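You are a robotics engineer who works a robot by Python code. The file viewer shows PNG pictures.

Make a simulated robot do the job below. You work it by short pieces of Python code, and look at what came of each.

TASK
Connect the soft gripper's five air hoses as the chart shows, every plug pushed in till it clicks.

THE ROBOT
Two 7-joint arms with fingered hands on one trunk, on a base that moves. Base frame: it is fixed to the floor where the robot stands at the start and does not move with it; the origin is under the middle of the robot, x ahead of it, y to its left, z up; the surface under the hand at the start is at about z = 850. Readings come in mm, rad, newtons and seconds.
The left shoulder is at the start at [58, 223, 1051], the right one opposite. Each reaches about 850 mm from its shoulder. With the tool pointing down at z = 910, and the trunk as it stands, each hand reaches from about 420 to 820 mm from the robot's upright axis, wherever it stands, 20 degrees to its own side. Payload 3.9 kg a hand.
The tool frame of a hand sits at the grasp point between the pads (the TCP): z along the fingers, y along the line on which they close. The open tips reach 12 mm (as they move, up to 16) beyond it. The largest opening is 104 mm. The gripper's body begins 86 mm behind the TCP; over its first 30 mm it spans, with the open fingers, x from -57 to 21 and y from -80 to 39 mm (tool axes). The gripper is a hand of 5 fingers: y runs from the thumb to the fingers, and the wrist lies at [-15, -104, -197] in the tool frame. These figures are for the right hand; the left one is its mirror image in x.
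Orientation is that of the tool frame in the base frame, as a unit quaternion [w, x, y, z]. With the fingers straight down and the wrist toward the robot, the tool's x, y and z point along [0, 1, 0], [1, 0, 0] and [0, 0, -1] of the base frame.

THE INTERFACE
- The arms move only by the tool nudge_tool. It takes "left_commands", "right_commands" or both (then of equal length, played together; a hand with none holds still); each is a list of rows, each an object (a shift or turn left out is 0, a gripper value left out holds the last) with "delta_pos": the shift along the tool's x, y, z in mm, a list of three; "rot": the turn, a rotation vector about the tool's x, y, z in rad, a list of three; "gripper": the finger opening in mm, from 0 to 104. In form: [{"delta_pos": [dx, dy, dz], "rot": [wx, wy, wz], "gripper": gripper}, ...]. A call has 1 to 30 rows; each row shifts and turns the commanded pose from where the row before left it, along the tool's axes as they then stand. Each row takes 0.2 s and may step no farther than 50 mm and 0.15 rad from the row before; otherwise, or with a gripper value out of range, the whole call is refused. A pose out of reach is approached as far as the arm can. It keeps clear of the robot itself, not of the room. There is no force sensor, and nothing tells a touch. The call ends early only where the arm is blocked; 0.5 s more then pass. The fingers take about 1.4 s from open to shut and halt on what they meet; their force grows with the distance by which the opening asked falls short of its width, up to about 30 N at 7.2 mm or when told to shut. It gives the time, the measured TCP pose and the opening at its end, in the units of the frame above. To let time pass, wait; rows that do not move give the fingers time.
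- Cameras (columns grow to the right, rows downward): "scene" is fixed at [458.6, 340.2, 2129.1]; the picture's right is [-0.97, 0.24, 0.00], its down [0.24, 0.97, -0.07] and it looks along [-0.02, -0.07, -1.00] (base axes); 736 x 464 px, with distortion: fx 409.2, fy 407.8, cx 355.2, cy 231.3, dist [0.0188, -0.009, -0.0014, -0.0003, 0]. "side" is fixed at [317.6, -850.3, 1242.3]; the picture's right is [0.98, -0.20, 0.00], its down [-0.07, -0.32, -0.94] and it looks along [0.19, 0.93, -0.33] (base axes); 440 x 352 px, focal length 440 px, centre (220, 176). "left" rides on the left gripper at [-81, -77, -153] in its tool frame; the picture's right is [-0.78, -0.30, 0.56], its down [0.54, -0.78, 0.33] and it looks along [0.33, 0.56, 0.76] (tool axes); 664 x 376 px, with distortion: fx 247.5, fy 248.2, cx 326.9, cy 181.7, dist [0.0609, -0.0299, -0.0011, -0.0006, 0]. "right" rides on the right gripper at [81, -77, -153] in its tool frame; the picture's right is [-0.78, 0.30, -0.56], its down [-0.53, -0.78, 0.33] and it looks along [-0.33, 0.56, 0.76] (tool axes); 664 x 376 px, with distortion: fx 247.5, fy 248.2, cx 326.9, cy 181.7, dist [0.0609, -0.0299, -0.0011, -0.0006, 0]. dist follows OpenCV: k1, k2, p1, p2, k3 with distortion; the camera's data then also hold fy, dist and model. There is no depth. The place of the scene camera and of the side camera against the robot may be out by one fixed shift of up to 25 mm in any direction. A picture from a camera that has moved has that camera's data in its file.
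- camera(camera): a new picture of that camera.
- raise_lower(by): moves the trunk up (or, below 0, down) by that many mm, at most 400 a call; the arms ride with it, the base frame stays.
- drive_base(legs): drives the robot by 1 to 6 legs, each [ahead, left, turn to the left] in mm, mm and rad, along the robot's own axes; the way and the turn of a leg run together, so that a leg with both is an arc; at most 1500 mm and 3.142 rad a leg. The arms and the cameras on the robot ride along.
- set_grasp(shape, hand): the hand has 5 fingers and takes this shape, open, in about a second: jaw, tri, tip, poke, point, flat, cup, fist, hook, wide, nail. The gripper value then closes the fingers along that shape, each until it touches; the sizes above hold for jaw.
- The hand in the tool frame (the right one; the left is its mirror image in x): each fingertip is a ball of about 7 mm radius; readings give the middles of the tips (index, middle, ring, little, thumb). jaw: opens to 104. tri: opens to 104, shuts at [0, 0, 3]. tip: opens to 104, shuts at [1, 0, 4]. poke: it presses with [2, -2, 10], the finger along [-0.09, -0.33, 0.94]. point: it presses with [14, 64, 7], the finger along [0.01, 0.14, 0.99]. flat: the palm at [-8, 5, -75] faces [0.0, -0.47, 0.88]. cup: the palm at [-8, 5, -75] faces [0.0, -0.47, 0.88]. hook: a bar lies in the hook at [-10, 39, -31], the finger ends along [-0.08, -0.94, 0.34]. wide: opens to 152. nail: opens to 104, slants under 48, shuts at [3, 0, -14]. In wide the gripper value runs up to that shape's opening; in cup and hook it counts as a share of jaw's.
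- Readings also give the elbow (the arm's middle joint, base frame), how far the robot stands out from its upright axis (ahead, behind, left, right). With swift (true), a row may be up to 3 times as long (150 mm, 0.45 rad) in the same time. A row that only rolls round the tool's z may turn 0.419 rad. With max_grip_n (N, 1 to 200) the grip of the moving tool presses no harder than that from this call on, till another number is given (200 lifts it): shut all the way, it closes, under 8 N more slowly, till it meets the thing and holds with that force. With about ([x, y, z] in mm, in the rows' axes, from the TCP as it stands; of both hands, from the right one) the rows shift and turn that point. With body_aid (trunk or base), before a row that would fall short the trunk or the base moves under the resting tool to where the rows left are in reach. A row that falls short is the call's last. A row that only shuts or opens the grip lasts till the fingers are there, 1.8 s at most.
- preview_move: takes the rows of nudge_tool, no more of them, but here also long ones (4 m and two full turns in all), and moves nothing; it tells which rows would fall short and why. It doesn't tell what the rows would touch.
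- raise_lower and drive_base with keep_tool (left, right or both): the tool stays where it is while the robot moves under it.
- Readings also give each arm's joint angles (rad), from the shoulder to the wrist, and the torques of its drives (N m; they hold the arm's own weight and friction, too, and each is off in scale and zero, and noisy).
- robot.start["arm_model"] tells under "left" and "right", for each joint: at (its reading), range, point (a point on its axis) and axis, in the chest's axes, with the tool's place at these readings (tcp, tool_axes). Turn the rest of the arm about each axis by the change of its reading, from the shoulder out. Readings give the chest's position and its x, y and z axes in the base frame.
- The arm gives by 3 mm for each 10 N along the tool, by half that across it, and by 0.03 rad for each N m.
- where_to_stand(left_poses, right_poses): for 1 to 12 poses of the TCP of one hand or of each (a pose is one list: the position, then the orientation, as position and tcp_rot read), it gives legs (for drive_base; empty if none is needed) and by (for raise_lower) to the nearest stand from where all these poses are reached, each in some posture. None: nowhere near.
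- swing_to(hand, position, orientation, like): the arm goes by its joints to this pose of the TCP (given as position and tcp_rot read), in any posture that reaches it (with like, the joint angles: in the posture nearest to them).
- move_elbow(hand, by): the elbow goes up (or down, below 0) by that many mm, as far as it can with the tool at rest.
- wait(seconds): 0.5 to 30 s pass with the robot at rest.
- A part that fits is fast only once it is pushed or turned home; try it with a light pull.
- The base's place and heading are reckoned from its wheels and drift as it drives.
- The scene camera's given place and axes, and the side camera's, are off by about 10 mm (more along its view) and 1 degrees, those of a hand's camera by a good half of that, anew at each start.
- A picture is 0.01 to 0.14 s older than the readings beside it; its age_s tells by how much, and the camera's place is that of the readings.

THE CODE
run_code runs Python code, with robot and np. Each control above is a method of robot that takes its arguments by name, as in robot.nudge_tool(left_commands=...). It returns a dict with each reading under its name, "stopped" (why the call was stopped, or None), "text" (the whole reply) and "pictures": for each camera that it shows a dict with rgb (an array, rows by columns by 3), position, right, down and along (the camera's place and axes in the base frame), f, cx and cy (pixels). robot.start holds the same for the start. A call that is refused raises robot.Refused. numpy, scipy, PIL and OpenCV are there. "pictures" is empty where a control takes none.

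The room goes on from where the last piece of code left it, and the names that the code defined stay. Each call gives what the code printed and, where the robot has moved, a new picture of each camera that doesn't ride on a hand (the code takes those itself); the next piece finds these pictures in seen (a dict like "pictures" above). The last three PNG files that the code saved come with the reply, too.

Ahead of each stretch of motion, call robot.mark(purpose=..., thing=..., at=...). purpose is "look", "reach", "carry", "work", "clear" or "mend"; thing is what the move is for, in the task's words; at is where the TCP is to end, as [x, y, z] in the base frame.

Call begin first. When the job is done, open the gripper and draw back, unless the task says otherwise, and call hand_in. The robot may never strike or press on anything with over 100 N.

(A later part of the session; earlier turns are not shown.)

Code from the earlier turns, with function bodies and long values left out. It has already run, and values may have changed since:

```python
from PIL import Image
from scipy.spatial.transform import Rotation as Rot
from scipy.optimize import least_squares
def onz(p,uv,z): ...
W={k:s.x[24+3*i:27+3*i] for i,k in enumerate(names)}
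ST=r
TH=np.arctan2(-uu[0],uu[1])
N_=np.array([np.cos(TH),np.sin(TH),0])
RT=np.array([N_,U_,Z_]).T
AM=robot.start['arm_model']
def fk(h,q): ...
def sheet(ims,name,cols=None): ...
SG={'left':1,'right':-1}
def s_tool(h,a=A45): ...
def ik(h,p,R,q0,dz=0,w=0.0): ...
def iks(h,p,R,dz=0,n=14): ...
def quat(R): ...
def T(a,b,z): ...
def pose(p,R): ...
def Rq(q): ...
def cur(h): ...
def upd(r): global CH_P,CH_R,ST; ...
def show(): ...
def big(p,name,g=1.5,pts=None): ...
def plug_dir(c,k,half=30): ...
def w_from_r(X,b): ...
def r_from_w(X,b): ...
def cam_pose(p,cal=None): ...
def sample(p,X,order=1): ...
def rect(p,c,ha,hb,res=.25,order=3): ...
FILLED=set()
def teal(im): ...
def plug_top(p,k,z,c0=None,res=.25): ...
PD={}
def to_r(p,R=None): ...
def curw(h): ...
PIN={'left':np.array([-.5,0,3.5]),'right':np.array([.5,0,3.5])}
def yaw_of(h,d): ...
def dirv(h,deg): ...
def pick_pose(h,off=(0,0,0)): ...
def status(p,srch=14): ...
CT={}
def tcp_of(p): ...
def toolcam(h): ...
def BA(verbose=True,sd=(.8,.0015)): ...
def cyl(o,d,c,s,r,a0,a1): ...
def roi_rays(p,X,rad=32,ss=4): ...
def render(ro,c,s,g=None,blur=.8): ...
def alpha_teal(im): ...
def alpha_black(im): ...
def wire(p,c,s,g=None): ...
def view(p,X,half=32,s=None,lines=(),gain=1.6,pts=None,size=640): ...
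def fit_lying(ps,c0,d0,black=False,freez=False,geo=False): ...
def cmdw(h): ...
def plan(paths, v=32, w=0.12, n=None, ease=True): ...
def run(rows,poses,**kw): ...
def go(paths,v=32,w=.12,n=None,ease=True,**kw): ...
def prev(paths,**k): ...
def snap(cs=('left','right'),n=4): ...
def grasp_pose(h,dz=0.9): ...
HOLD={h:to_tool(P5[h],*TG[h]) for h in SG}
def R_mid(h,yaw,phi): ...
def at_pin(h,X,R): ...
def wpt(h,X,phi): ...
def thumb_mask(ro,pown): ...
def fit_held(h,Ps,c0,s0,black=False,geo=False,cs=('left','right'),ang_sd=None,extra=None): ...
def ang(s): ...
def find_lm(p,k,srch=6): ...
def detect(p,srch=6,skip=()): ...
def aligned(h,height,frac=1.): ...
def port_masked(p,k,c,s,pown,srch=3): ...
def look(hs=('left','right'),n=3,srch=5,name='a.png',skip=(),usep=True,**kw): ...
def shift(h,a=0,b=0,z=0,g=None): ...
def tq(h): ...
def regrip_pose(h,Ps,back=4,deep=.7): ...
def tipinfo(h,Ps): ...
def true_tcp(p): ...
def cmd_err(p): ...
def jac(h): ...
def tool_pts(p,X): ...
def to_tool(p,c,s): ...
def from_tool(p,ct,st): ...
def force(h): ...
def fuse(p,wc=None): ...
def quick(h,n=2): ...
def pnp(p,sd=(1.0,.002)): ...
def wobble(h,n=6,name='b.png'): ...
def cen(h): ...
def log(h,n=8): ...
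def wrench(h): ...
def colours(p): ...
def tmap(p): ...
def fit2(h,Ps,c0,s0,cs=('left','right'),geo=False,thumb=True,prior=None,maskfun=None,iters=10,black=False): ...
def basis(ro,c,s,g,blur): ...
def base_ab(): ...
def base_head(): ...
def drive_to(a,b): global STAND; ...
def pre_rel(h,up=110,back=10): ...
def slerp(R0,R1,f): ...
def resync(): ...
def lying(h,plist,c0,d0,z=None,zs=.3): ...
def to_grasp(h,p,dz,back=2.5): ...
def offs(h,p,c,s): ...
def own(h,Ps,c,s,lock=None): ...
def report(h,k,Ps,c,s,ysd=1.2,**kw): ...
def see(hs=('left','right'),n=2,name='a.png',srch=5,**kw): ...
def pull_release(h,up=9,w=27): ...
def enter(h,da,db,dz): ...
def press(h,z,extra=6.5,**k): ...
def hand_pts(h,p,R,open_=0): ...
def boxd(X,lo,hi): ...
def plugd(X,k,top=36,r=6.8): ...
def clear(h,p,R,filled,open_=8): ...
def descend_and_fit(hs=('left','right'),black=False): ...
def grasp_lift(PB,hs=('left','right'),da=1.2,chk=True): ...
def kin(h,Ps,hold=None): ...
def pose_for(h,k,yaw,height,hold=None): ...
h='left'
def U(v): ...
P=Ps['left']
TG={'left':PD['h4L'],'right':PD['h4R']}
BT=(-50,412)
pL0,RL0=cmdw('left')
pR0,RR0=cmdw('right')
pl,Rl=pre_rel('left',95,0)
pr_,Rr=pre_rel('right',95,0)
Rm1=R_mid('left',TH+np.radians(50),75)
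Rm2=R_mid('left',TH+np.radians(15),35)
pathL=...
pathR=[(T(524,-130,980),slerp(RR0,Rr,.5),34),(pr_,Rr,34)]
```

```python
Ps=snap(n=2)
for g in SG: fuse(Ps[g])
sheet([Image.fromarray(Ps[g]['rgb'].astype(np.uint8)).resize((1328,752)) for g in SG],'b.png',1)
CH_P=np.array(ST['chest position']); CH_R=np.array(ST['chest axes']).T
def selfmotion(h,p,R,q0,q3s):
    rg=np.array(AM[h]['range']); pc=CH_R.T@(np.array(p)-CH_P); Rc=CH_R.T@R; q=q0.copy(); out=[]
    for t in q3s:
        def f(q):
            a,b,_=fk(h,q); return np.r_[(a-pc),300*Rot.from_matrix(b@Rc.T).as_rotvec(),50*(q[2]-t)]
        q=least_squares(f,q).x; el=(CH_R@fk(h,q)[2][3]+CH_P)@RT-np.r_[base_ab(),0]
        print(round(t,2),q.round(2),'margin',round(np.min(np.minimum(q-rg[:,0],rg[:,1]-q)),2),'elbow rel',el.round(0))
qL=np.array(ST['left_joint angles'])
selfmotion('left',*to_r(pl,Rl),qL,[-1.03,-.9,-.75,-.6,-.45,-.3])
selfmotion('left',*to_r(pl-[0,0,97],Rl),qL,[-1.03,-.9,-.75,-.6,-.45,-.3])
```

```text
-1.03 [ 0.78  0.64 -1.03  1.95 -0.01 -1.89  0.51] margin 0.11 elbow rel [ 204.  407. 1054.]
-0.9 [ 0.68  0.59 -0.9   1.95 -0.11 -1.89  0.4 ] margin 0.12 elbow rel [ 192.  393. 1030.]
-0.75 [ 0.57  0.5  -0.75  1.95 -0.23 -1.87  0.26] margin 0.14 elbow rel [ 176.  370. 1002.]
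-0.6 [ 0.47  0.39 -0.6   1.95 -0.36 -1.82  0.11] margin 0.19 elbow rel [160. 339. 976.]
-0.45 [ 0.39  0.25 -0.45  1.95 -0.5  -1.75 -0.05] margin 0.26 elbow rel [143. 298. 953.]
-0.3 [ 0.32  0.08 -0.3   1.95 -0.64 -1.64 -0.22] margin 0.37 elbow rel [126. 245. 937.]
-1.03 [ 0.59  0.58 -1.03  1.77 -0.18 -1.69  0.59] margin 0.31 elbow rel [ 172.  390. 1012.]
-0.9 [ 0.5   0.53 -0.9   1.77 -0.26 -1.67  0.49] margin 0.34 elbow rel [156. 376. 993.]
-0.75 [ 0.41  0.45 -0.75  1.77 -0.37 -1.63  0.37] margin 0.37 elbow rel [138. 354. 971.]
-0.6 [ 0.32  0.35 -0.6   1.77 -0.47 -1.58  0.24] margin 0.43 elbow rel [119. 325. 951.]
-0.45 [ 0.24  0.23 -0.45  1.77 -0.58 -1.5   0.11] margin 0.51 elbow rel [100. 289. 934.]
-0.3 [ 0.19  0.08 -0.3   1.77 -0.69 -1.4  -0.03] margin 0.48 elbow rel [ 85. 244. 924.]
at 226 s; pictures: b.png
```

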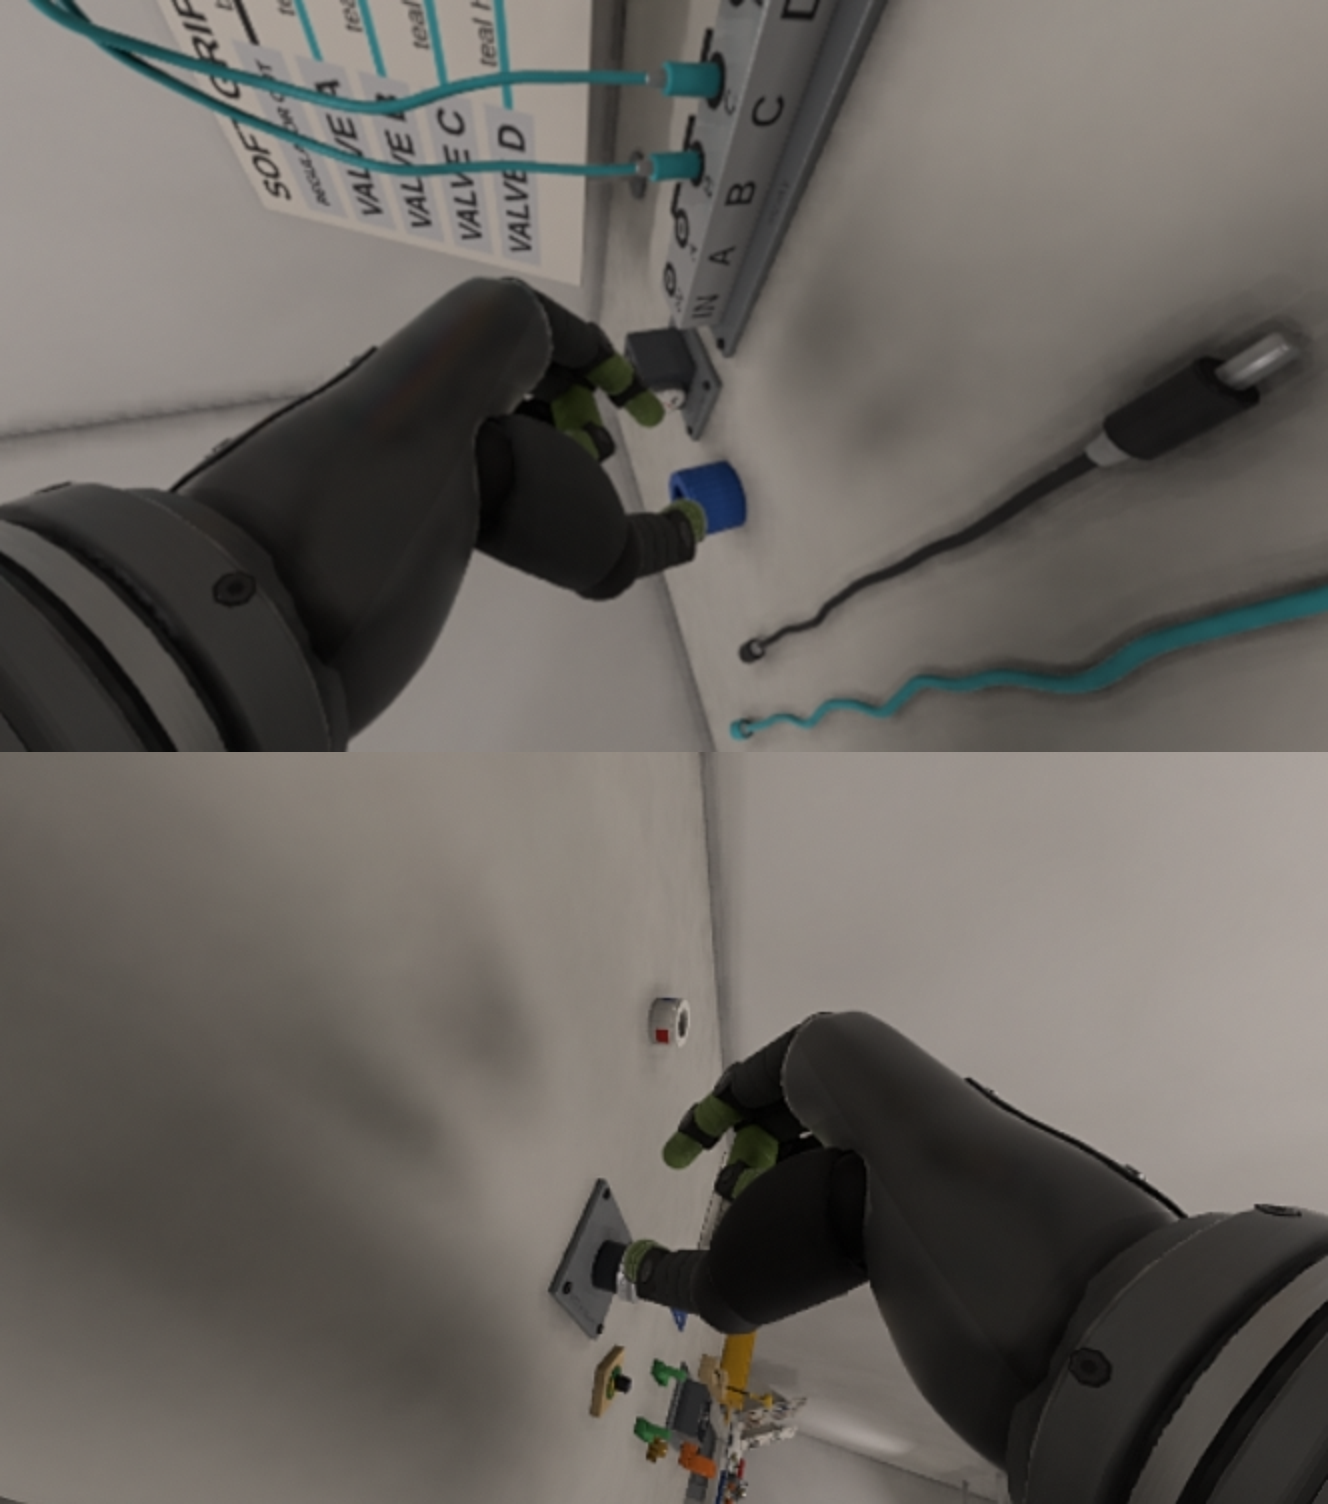

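```python
upd(robot.move_elbow(hand='left',by=-100)); show(); print(ST['stands out'])
r=robot.preview_move(**{g+'_commands':plan({g:[shift(g,0,0,-97)]})[0][g] for g in SG}); print(r['text'])
if ST['stands out'][2]<395:
    drive_to(*BT); resync(); show(); print(ST['stands out'])
    PA=snap(n=3); ims=[]
    for g in SG:
        fuse(PA[g]); status(PA[g])
        for i in range(2): TG[g]=lying(g,PA[g],*TG[g],z=856.8)
        ims.append(view(PA[g],TG[g][0],40,lines=wire(PA[g],*TG[g])))
    sheet(ims,'a.png',2)
```

```text
t 227.1 base [50.3 67.9] 0.0058 chest [  21.   71. 1242.] travel [-355.0, 36.0]
left [515.6 350.4 955.1] w 33.4 q [ 0.4   0.28 -0.48  1.96 -0.48 -1.78 -0.02] elb [198. 374. 954.] tips [-0.3, 23.9, 4.1] [-0.3, -23.5, 3.1]
right [ 515.1 -136.3  953.7] w 30.9 q [ 1.37  0.52 -1.77  1.89  0.5  -1.91  1.09] elb [ 348. -296. 1178.] tips [0.3, 23.3, 4.0] [0.0, -24.9, 3.3]
[517.0, 330.0, 374.0, 435.0]
every row is in reach
left fingertips at the last pose, as now bent (base frame): [[380.0, 523.0, 855.0], [364.0, 485.0, 897.0], [359.0, 488.0, 915.0], [357.0, 491.0, 927.0], [335.0, 505.0, 856.0]]
right fingertips at the last pose, as now bent (base frame): [[552.0, 61.0, 855.0], [516.0, 79.0, 898.0], [515.0, 74.0, 915.0], [515.0, 70.0, 927.0], [507.0, 44.0, 856.0]]
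left after drive err [-0.9 -2.   2.1]
right after drive err [-0.8 -3.4  0.2]
left resync [-1.6 -1.6  0.8]
right resync [-0.3 -3.6  0.3]
t 229.8 base [-50.9 425.7] 0.0058 chest [ -79.  426. 1240.] travel [-355.0, 36.0]
left [415.5 706.5 956.6] w 33.4 q [ 0.4   0.28 -0.48  1.96 -0.48 -1.78 -0.02] elb [ 99. 730. 955.] tips [-0.3, 23.9, 4.1] [-0.3, -23.5, 3.1]
right [414.7 218.8 954.7] w 30.9 q [ 1.37  0.52 -1.77  1.9   0.5  -1.91  1.09] elb [ 248.   57. 1176.] tips [0.3, 23.3, 4.0] [0.0, -24.9, 3.3]
[517.0, 330.0, 375.0, 434.0]
left 
left lying [415.4 703.  856.6] dir -1.0 pitch 0.7 rms 0.033
left lying [415.2 702.7 856.9] dir -0.8 pitch 0.5 rms 0.032
right g1:0.87,0.55,[-3.4  2.4]; g2:0.83,0.52,[-1.6  0.4]; g3:0.81,0.48,[-3.1  0.6]; v1:0.74,0.49,[-2.7  1. ]
right lying [415.9 209.6 856.5] dir -0.7 pitch 0.4 rms 0.028
right lying [415.9 209.7 856.6] dir -0.7 pitch 0.4 rms 0.027
at 230 s; pictures: scene, side, a.png
```

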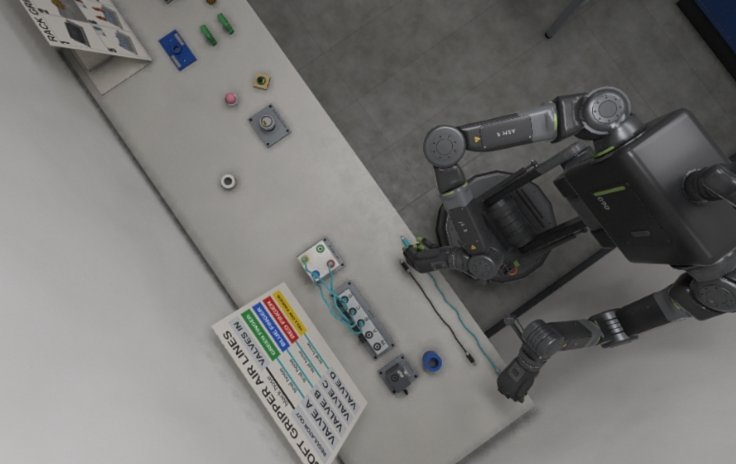

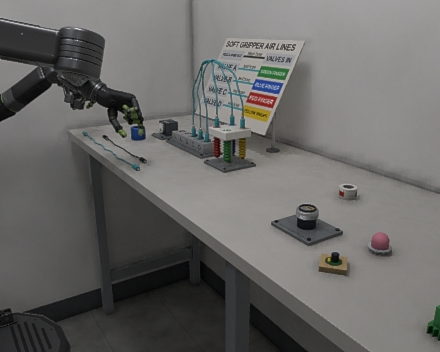

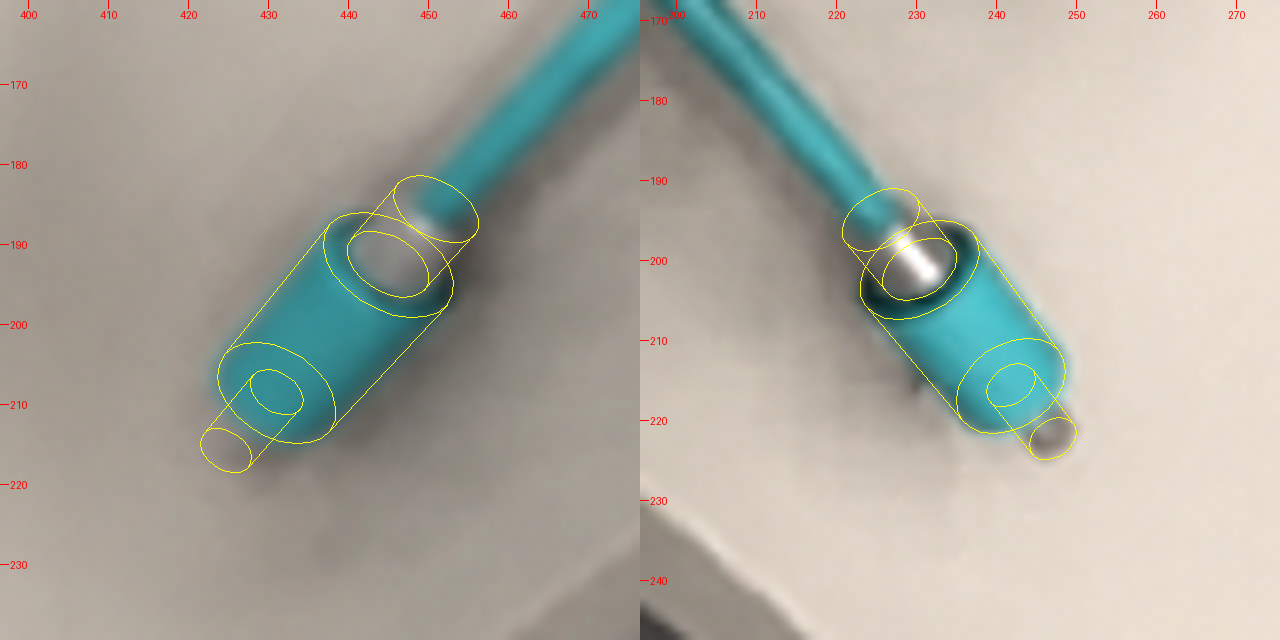

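```python
PORT={'left':'A','right':'G'}; CARRY='teal hose to valve A and the green finger'; CS={g:('left','right') for g in SG}
PB=descend_and_fit(); show(); print(ST['stands out'])
for g in SG: print(g,((to_grasp(g,PB[g],-1.6)[0]-cmdw(g)[0])@RT).round(1))
```

```text
left rows 5 err [-0.  -0.7  0.4] [1. 2. 1.] w 30.2 q [ 0.31  0.25 -0.53  1.8  -0.55 -1.6   0.14]
right rows 5 err [-1.6 -0.7 -1. ] [-0. 14.  3.] w 29.6 q [ 1.24  0.48 -1.84  1.74  0.39 -1.8   1.17]
[-0.2 -0.1 -0.1]
left lying [415.6 703.1 855.7] dir -1.7 pitch 0.4 rms 0.04
left lying [415.2 702.1 856.1] dir -1.8 pitch 0.4 rms 0.039
[-0.2 -0.6 -0.6]
right lying [416.6 208.5 856.2] dir -1.8 pitch 0.2 rms 0.037
right lying [416.3 209.2 856.4] dir -1.7 pitch 0.1 rms 0.036
t 231.8 base [-50.9 425.8] 0.0058 chest [ -79.  426. 1240.] travel [-355.0, 36.0]
left [417.4 694.2 874.1] w 30.2 q [ 0.31  0.25 -0.53  1.8  -0.55 -1.6   0.14] elb [ 70. 724. 940.] tips [-0.2, 22.1, 3.8] [-0.2, -24.0, 3.1]
right [413.5 210.4 872.4] w 29.6 q [ 1.24  0.48 -1.84  1.74  0.39 -1.8   1.17] elb [ 241.   71. 1136.] tips [0.3, 23.3, 4.0] [0.5, -24.3, 3.0]
[518.0, 331.0, 365.0, 427.0]
left [  0.3  -0.5 -16.3]
right [  0.7   0.1 -15.1]
at 232 s; pictures: scene, side, a.png
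```

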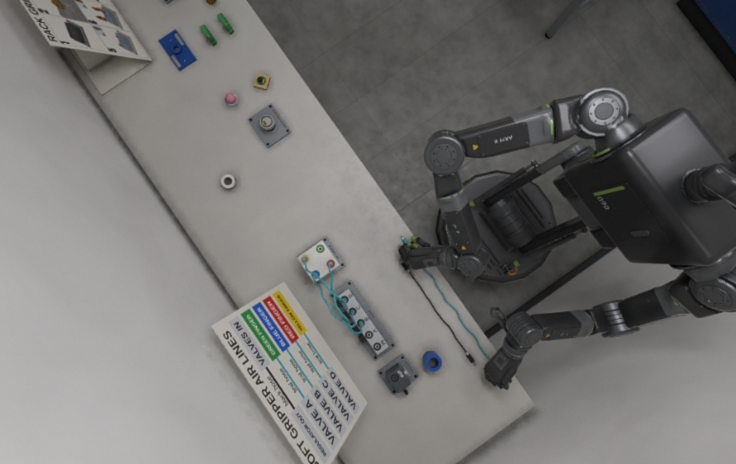

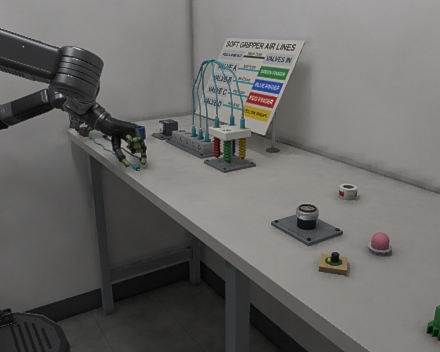

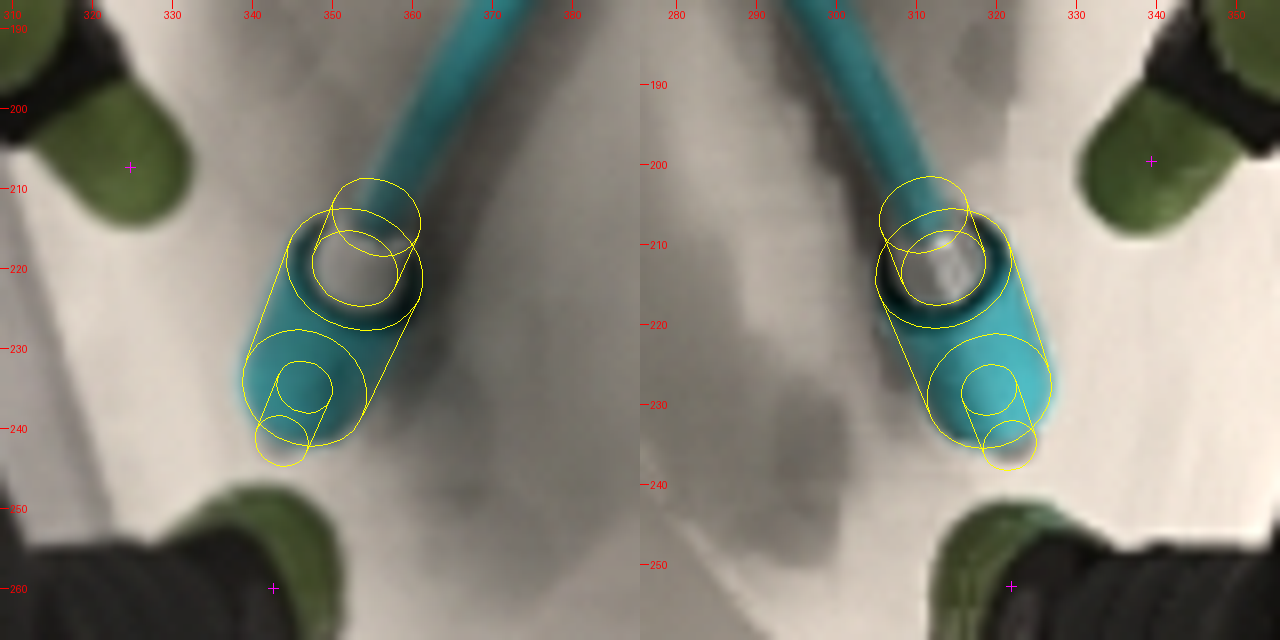

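```python
hs=('left','right'); DZ={'left':-1.4,'right':-0.3}
go({g:[(to_grasp(g,PB[g],DZ[g])[0]+0.8*N_,cmdw(g)[1],22)] for g in hs},n=4); F={g:force(g) for g in hs}; print(F)
go({g:[shift(g,0,0,0,0)] for g in hs},n=1,max_grip_n=10); print({g:force(g) for g in hs})
wd={g:ST[g+'_gripper_width'] for g in hs}
if max(wd.values())<10.5:
    robot.mark(purpose='carry',thing=CARRY,at=list(W['A']+[0,0,50]))
    go({g:[shift(g,0,-4*SG[g],22)] for g in hs},v=10)
PE=snap(n=2); ims=[]
for g in hs:
    fuse(PE[g],0); ims.append(own(g,PE,*from_tool(PE[g],PIN[g]+[0,1,0]+3*s_tool(g)+1.5*np.array([-SG[g]*.707,0,.707]),s_tool(g))))
sheet(ims,'a.png',2); show()
```

```text
left rows 4 err [ 1.1 -1.   2.3] [ 3. -2.  4.] w 21.2 q [ 0.3   0.25 -0.54  1.76 -0.57 -1.56  0.17]
right rows 4 err [-1.6 -0.4  0.3] [-1. 10.  2.] w 21.7 q [ 1.22  0.47 -1.85  1.71  0.38 -1.78  1.17]
{'left': array([0.1, 0.6, 3.9]), 'right': array([-0.9, -0.1,  2.9])}
left rows 1 err [ 2.  -2.   3.4] [ 6. -5.  1.] w 15.6 q [ 0.3   0.25 -0.54  1.76 -0.57 -1.56  0.18]
right rows 1 err [ 0.3 -0.7  1.3] [-3.  1.  2.] w 8.3 q [ 1.22  0.47 -1.85  1.71  0.37 -1.78  1.18]
{'left': array([1.3, 0.4, 4.7]), 'right': array([ 1.2, -0.1,  5.5])}
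left plug beyond tips [1.7 2.9] tips behind ctr [4.1 2.9] y [-10.3  12.7]
   hold [0.9 1.1 6.6] [ 0.713 -0.018  0.701] rms 0.047
right plug beyond tips [2.4 3.1] tips behind ctr [3.4 2.8] y [-10.5  12.7]
   hold [0.2 1.2 7.5] [-0.701  0.009  0.713] rms 0.05
t 234.7 base [-50.9 425.8] 0.0058 chest [ -81.  426. 1239.] travel [-355.0, 36.0]
left [420.6 692.3 861.1] w 15.6 q [ 0.3   0.25 -0.54  1.76 -0.57 -1.56  0.18] elb [ 64. 720. 943.] tips [-0.7, 11.4, 2.6] [0.7, -11.6, 2.3]
right [416.9 210.5 860.9] w 8.3 q [ 1.22  0.47 -1.85  1.71  0.37 -1.78  1.18] elb [ 236.   71. 1132.] tips [1.0, 11.7, 3.3] [-0.1, -11.5, 3.4]
at 235 s; pictures: scene, side, a.png
```

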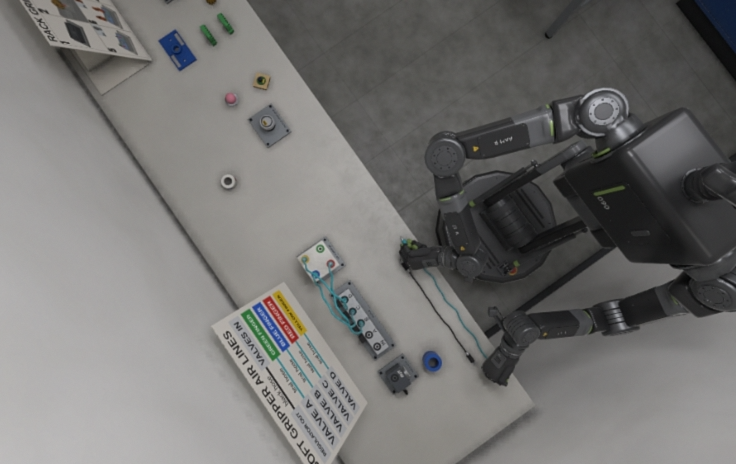

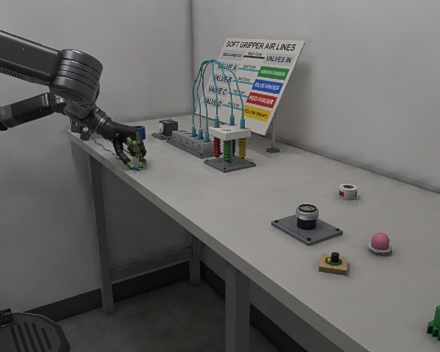

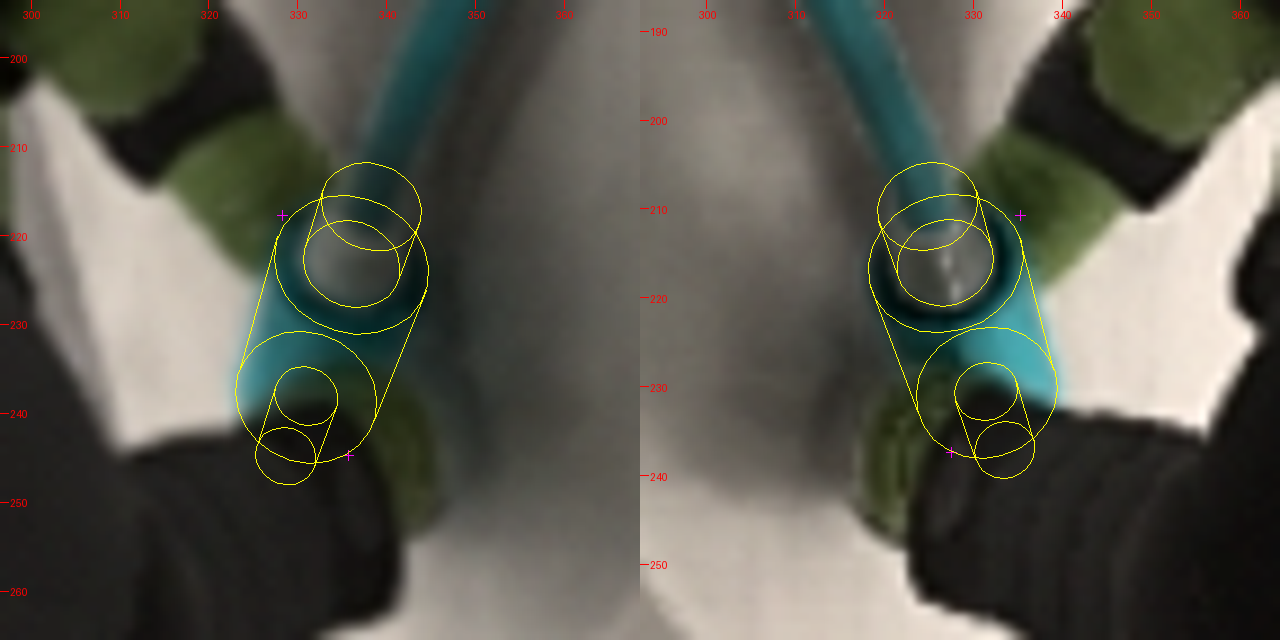

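```python
h='left'
robot.mark(purpose='mend',thing='left pinch on the last teal hose',at=list(cmdw(h)[0]))
go({h:[shift(h,0,0,1.6,19)]},n=2); print(force(h))
go({h:[shift(h,0,0,0,0)]},n=1,max_grip_n=10); print(force(h))
wd={g:ST[g+'_gripper_width'] for g in hs}
if max(wd.values())<10.5:
    robot.mark(purpose='carry',thing=CARRY,at=list(W['A']+[0,0,50]))
    go({g:[shift(g,0,-4*SG[g],22)] for g in hs},v=10)
PE=snap(n=2); ims=[]
for g in hs:
    fuse(PE[g],0); ims.append(own(g,PE,*from_tool(PE[g],*HOLD[g])))
sheet(ims,'a.png',2); show()
```

```text
left rows 2 err [ 1.5 -0.9  1.7] [ 4. -2.  3.] w 18.2 q [ 0.3   0.25 -0.54  1.76 -0.57 -1.57  0.17]
[-0.5  0.5  2.6]
left rows 1 err [ 1.1 -2.5  1. ] [ 4. -2.  3.] w 14.3 q [ 0.3   0.25 -0.54  1.76 -0.57 -1.57  0.17]
[0.2 0.2 3.6]
left plug beyond tips [1.1 2.4] tips behind ctr [3.8 4.3] y [-9.7 12.7]
   hold [0.7 0.7 6.5] [ 0.722 -0.036  0.691] rms 0.045
right plug beyond tips [2.6 3.4] tips behind ctr [4.1 3.3] y [-10.2  13. ]
   hold [-0.   1.5  8.1] [-0.703  0.004  0.711] rms 0.048
t 236.6 base [-50.9 425.8] 0.0058 chest [ -81.  426. 1239.] travel [-355.0, 36.0]
left [419.6 691.8 860.3] w 14.3 q [ 0.3   0.25 -0.54  1.76 -0.57 -1.57  0.17] elb [ 64. 720. 943.] tips [-1.0, 10.4, 3.3] [-1.0, -12.0, 1.5]
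right [416.9 210.5 861. ] w 8.3 q [ 1.22  0.47 -1.85  1.71  0.37 -1.78  1.18] elb [ 236.   71. 1132.] tips [1.0, 11.7, 3.3] [-0.1, -11.5, 3.4]
at 237 s; pictures: scene, side, a.png
```

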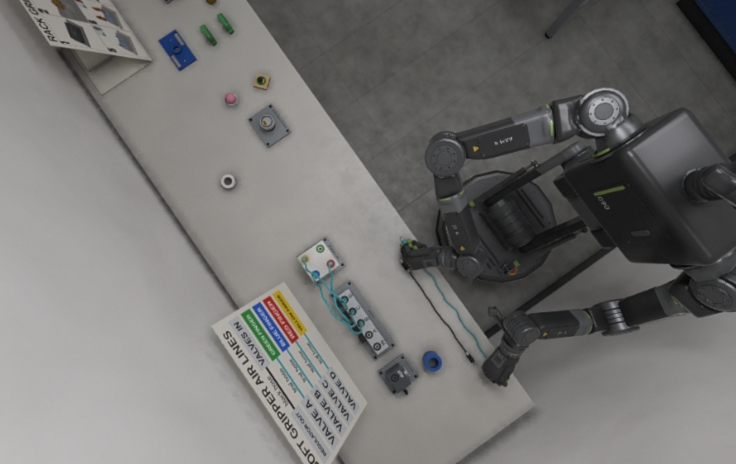

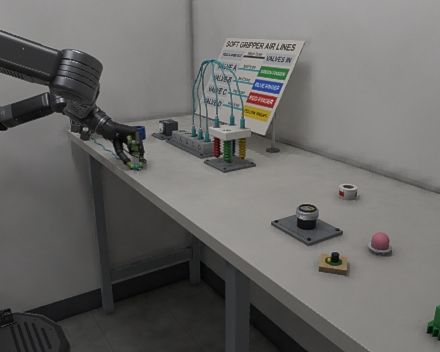

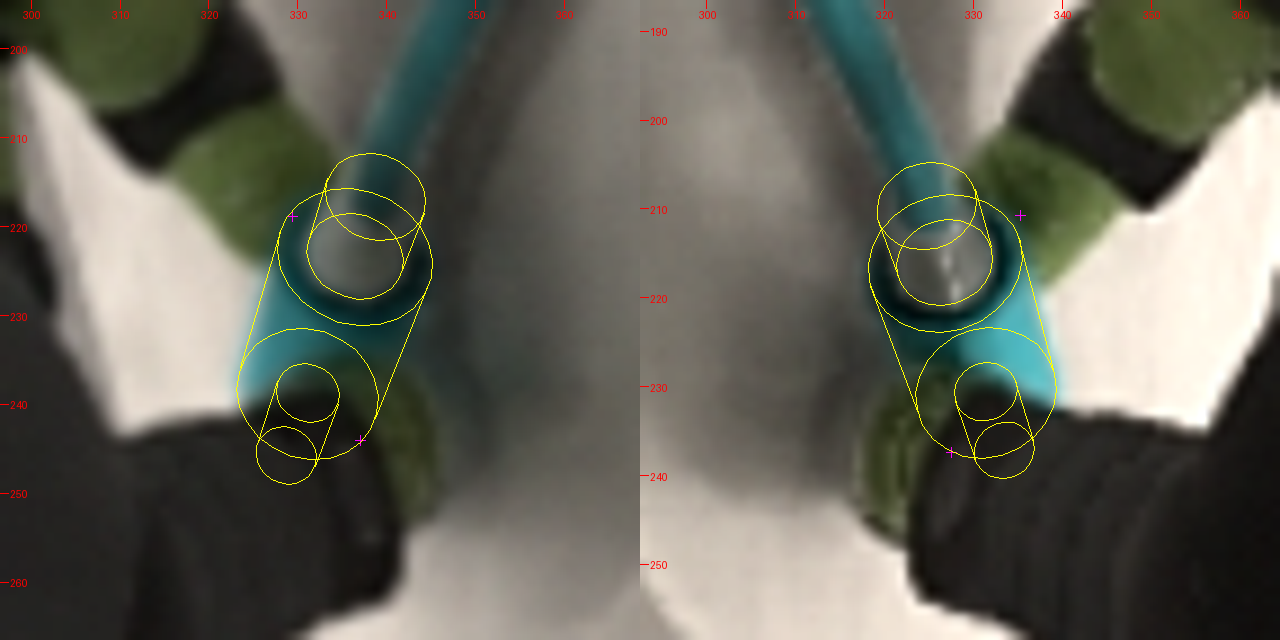

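```python
r=go({h:[shift(h,0,0,0,0)]},n=1,max_grip_n=13); print(r['text']); print(force(h))
P1=PE; PE=snap(n=2); fuse(PE[h],0)
sheet([view(P['left'],from_tool(P['left'],*HOLD[h])[0],70,gain=2.8) for P in (P1,PE)],'a.png',2)
```

```text
left rows 1 err [ 1.  -2.4  1.4] [ 1. -4.  3.] w 12.6 q [ 0.3   0.25 -0.54  1.76 -0.57 -1.57  0.17]
t: 237.3
left_position: [145.5, 796.0, 860.7]
left_tcp_rot: [-0.316, 0.519, 0.764, 0.217]
left_gripper_width: 12.6
left_shape: tip
left_fingertips: [[-1.9, 11.1, 2.7], [8.2, -1.8, -58.2], [24.8, -3.7, -65.6], [37.1, -4.0, -70.2], [-1.0, -12.0, 1.5]]
left_joint angles: [0.298, 0.248, -0.536, 1.758, -0.569, -1.569, 0.171]
left_joint torques: [10.54, -0.07, 1.91, 4.48, -0.09, 0.22, 0.24]
left_elbow: [-196.3, 695.7, 942.8]
right_position: [314.6, 345.2, 861.0]
right_tcp_rot: [0.314, 0.53, 0.756, -0.221]
right_gripper_width: 8.3
right_shape: tip
right_fingertips: [[1.0, 11.7, 3.3], [-7.9, -1.9, -59.4], [-25.0, -4.1, -66.0], [-37.1, -6.3, -69.3], [-0.1, -11.5, 3.4]]
right_joint angles: [1.215, 0.469, -1.848, 1.709, 0.372, -1.784, 1.176]
right_joint torques: [12.45, 0.37, 3.94, 1.35, 0.0, -0.05, 0.09]
right_elbow: [195.8, 150.3, 1132.1]
left joints allow a turn about the tool's z of: [3.142, -1.745]
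trunk travel left (down, up): [-355.0, 36.0]
robot x, y, heading: [-199.2, 379.8, 0.37]
stands out: [516.0, 331.0, 363.0, 424.0]
chest position: [-227.6, 369.6, 1239.3]
chest axes: [[0.9334, 0.3587, -0.0065], [-0.3587, 0.9335, 0.0], [0.0061, 0.0023, 1.0]]
[0.2 1.1 4.5]
at 237 s; pictures: scene, side, a.png
```

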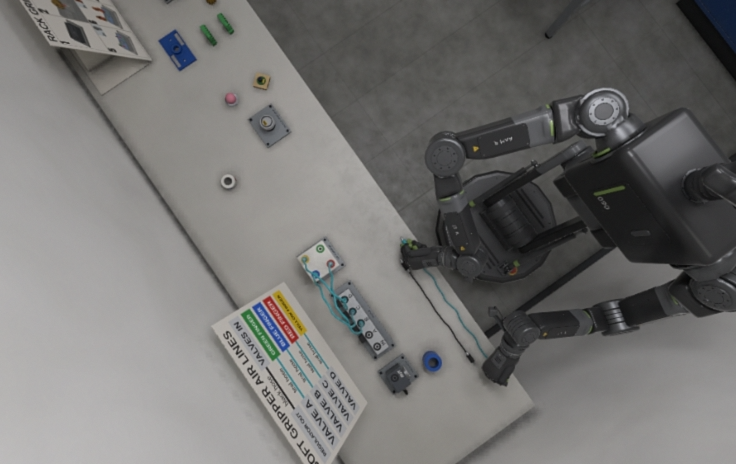

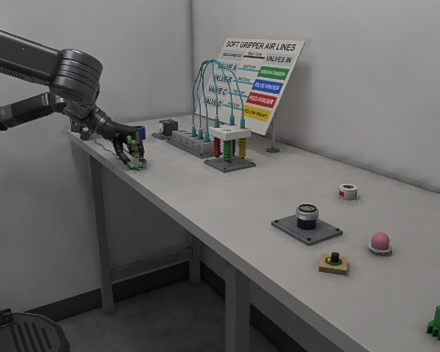

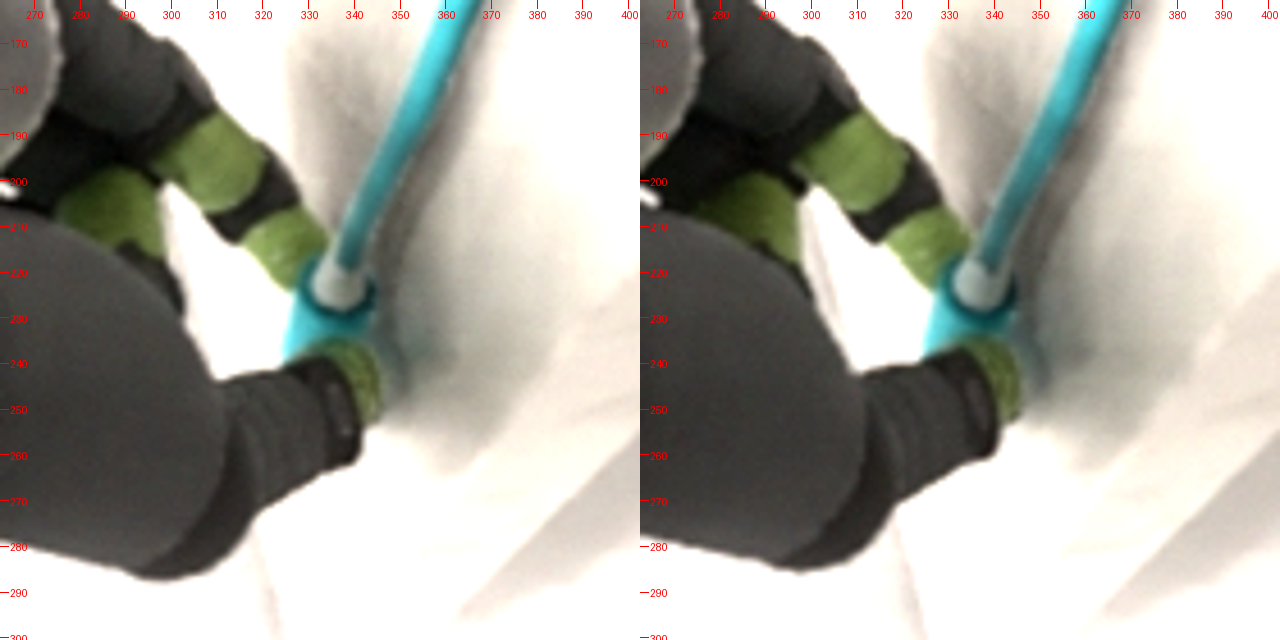

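```python
robot.mark(purpose='carry',thing=CARRY,at=list(W['A']+[0,0,50]))
go({g:[shift(g,0,-4*SG[g],22)] for g in hs},v=10)
PE=snap(n=2); ims=[]
for g in hs:
    fuse(PE[g],0); ims.append(own(g,PE,*from_tool(PE[g],*HOLD[g])))
sheet(ims,'a.png',2); show()
```

```text
left rows 4 err [ 1.2 -2.4 -2.4] [1. 2. 2.] w 12.5 q [ 0.32  0.24 -0.53  1.8  -0.56 -1.62  0.13]
right rows 4 err [-1.  -2.6  0.2] [-2.  8.  3.] w 9.1 q [ 1.24  0.48 -1.82  1.75  0.4  -1.82  1.15]
left plug beyond tips [0.9 2.5] tips behind ctr [2.1 2.5] y [-11.3  13.4]
   hold [0.6 0.3 6.3] [ 0.75  -0.03   0.661] rms 0.043
right plug beyond tips [1.2 3.7] tips behind ctr [3.5 4.9] y [-11.   12.9]
   hold [-0.2  1.1  8.4] [-0.736 -0.049  0.675] rms 0.044
t 238.5 base [-51.  425.9] 0.0058 chest [ -79.  426. 1240.] travel [-355.0, 36.0]
left [419.7 687.9 878.9] w 12.5 q [ 0.32  0.24 -0.53  1.8  -0.56 -1.62  0.13] elb [ 73. 716. 941.] tips [-0.1, 11.6, 4.4] [0.1, -13.1, 2.5]
right [415.7 212.6 881.8] w 9.1 q [ 1.24  0.48 -1.82  1.75  0.4  -1.82  1.15] elb [ 241.   72. 1137.] tips [1.1, 12.1, 5.5] [1.3, -11.8, 1.9]
at 239 s; pictures: scene, side, a.png
```

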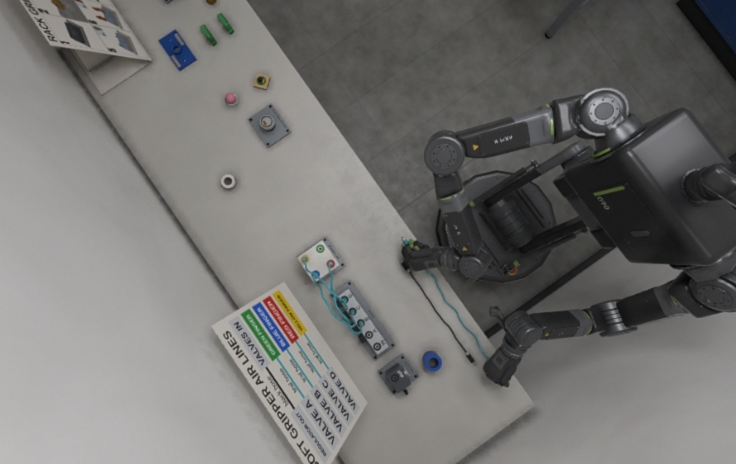

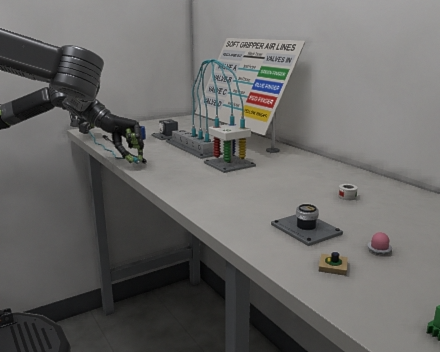

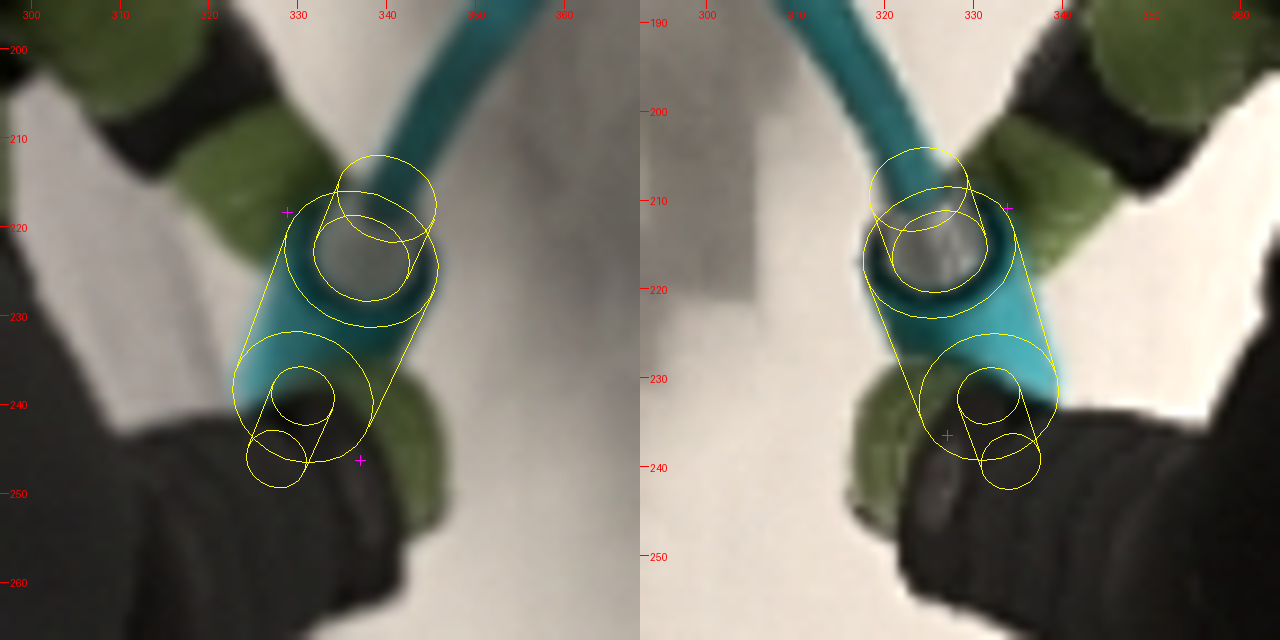

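```python
y0={g:yaw_of(g,TG[g][1]) for g in SG}
paths={'left':[wpt('left',T(420,645,928),30),wpt('left',T(422,588,980),65),wpt('left',T(424,548,1000),90)],
       'right':[wpt('right',T(418,236,948),30),wpt('right',T(421,280,1025),65),wpt('right',T(424,303,1060),90)]}
prev(paths)
go(paths); show(); print(ST['stands out'])
drive_to(50,232)
resync()
Ps=snap(n=3)
for g in SG: fuse(Ps[g]); status(Ps[g])
show()
sheet([Image.fromarray(Ps[g]['rgb'].astype(np.uint8)).resize((1328,752)) for g in SG],'a.png',1)
```

```text
{'left': 17, 'right': 17} every row is in reach
left 
left rows 17 err [ 0.1 -0.7  0.5] [-2. -1.  0.] w 12.6 q [ 0.29  0.2  -0.04  2.06  0.65 -1.4   0.71]
right rows 17 err [-0.5 -0.4 -1.5] [-1. 10. -7.] w 7.5 q [ 1.07  1.07 -1.14  2.15  0.83 -0.85  1.69]
t 243.4 base [-51.  425.9] 0.0058 chest [ -81.  425. 1241.] travel [-355.0, 36.0]
left [ 424.9  546.8 1002.6] w 12.6 q [ 0.29  0.2  -0.04  2.06  0.65 -1.4   0.71] elb [ 67. 716. 938.] tips [-0.1, 11.6, 4.4] [1.9, -12.7, 1.9]
right [ 422.7  296.6 1060.6] w 7.5 q [ 1.07  1.07 -1.14  2.15  0.83 -0.85  1.69] elb [ 118.  -75. 1165.] tips [1.1, 12.1, 5.5] [0.6, -11.3, 2.0]
[515.0, 330.0, 346.0, 575.0]
left after drive err [-1.5  6.   0.5]
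right after drive err [ 1.1  7.1 -0.5]
left resync [-1.3  5.7 -0. ]
right resync [ 1.9  6.3 -0.7]
left G:0.91,0.27,[-2.8 -1.6]; g1:0.94,0.36,[-3.  -1.2]; g2:0.97,0.38,[-2.7 -1.5]; g3:0.95,0.29,[-2.7 -1.9]; v1:0.96,0.38,[-2.  -1.5]; v3:0.74,0.38,[ 8.9 -2.9]; m4:0.84,0.36,[-4.2 -1.4]
right IN:0.92,0.53,[-0.7 -1. ]; A:0.94,0.55,[-1.  -0.9]; OUT:0.83,0.19,[ 0.1 -0.3]; v1:0.96,0.53,[-1.3 -1. ]; v2:0.95,0.42,[-1.6 -1.5]; v3:0.91,0.41,[-0.7 -0.9]; v4:0.79,0.29,[-5.1 -0. ]; r1:0.86,0.40,[-0.1  0.2]; r2:0.76,0.37,[-0.4 -1.2]
t 246.5 base [ 51.2 226.9] -0.0032 chest [  23.  232. 1240.] travel [-355.0, 36.0]
left [ 526.5  350.3 1002.6] w 10.5 q [ 0.29  0.2  -0.04  2.06  0.65 -1.4   0.71] elb [173. 520. 941.] tips [-0.1, 11.6, 4.4] [-0.2, -13.3, 2.8]
right [ 525.1  100.8 1061.6] w 9.8 q [ 1.07  1.07 -1.14  2.15  0.83 -0.84  1.69] elb [ 215. -271. 1163.] tips [1.1, 12.1, 5.5] [1.0, -11.6, 2.2]
at 247 s; pictures: scene, side, a.png
```

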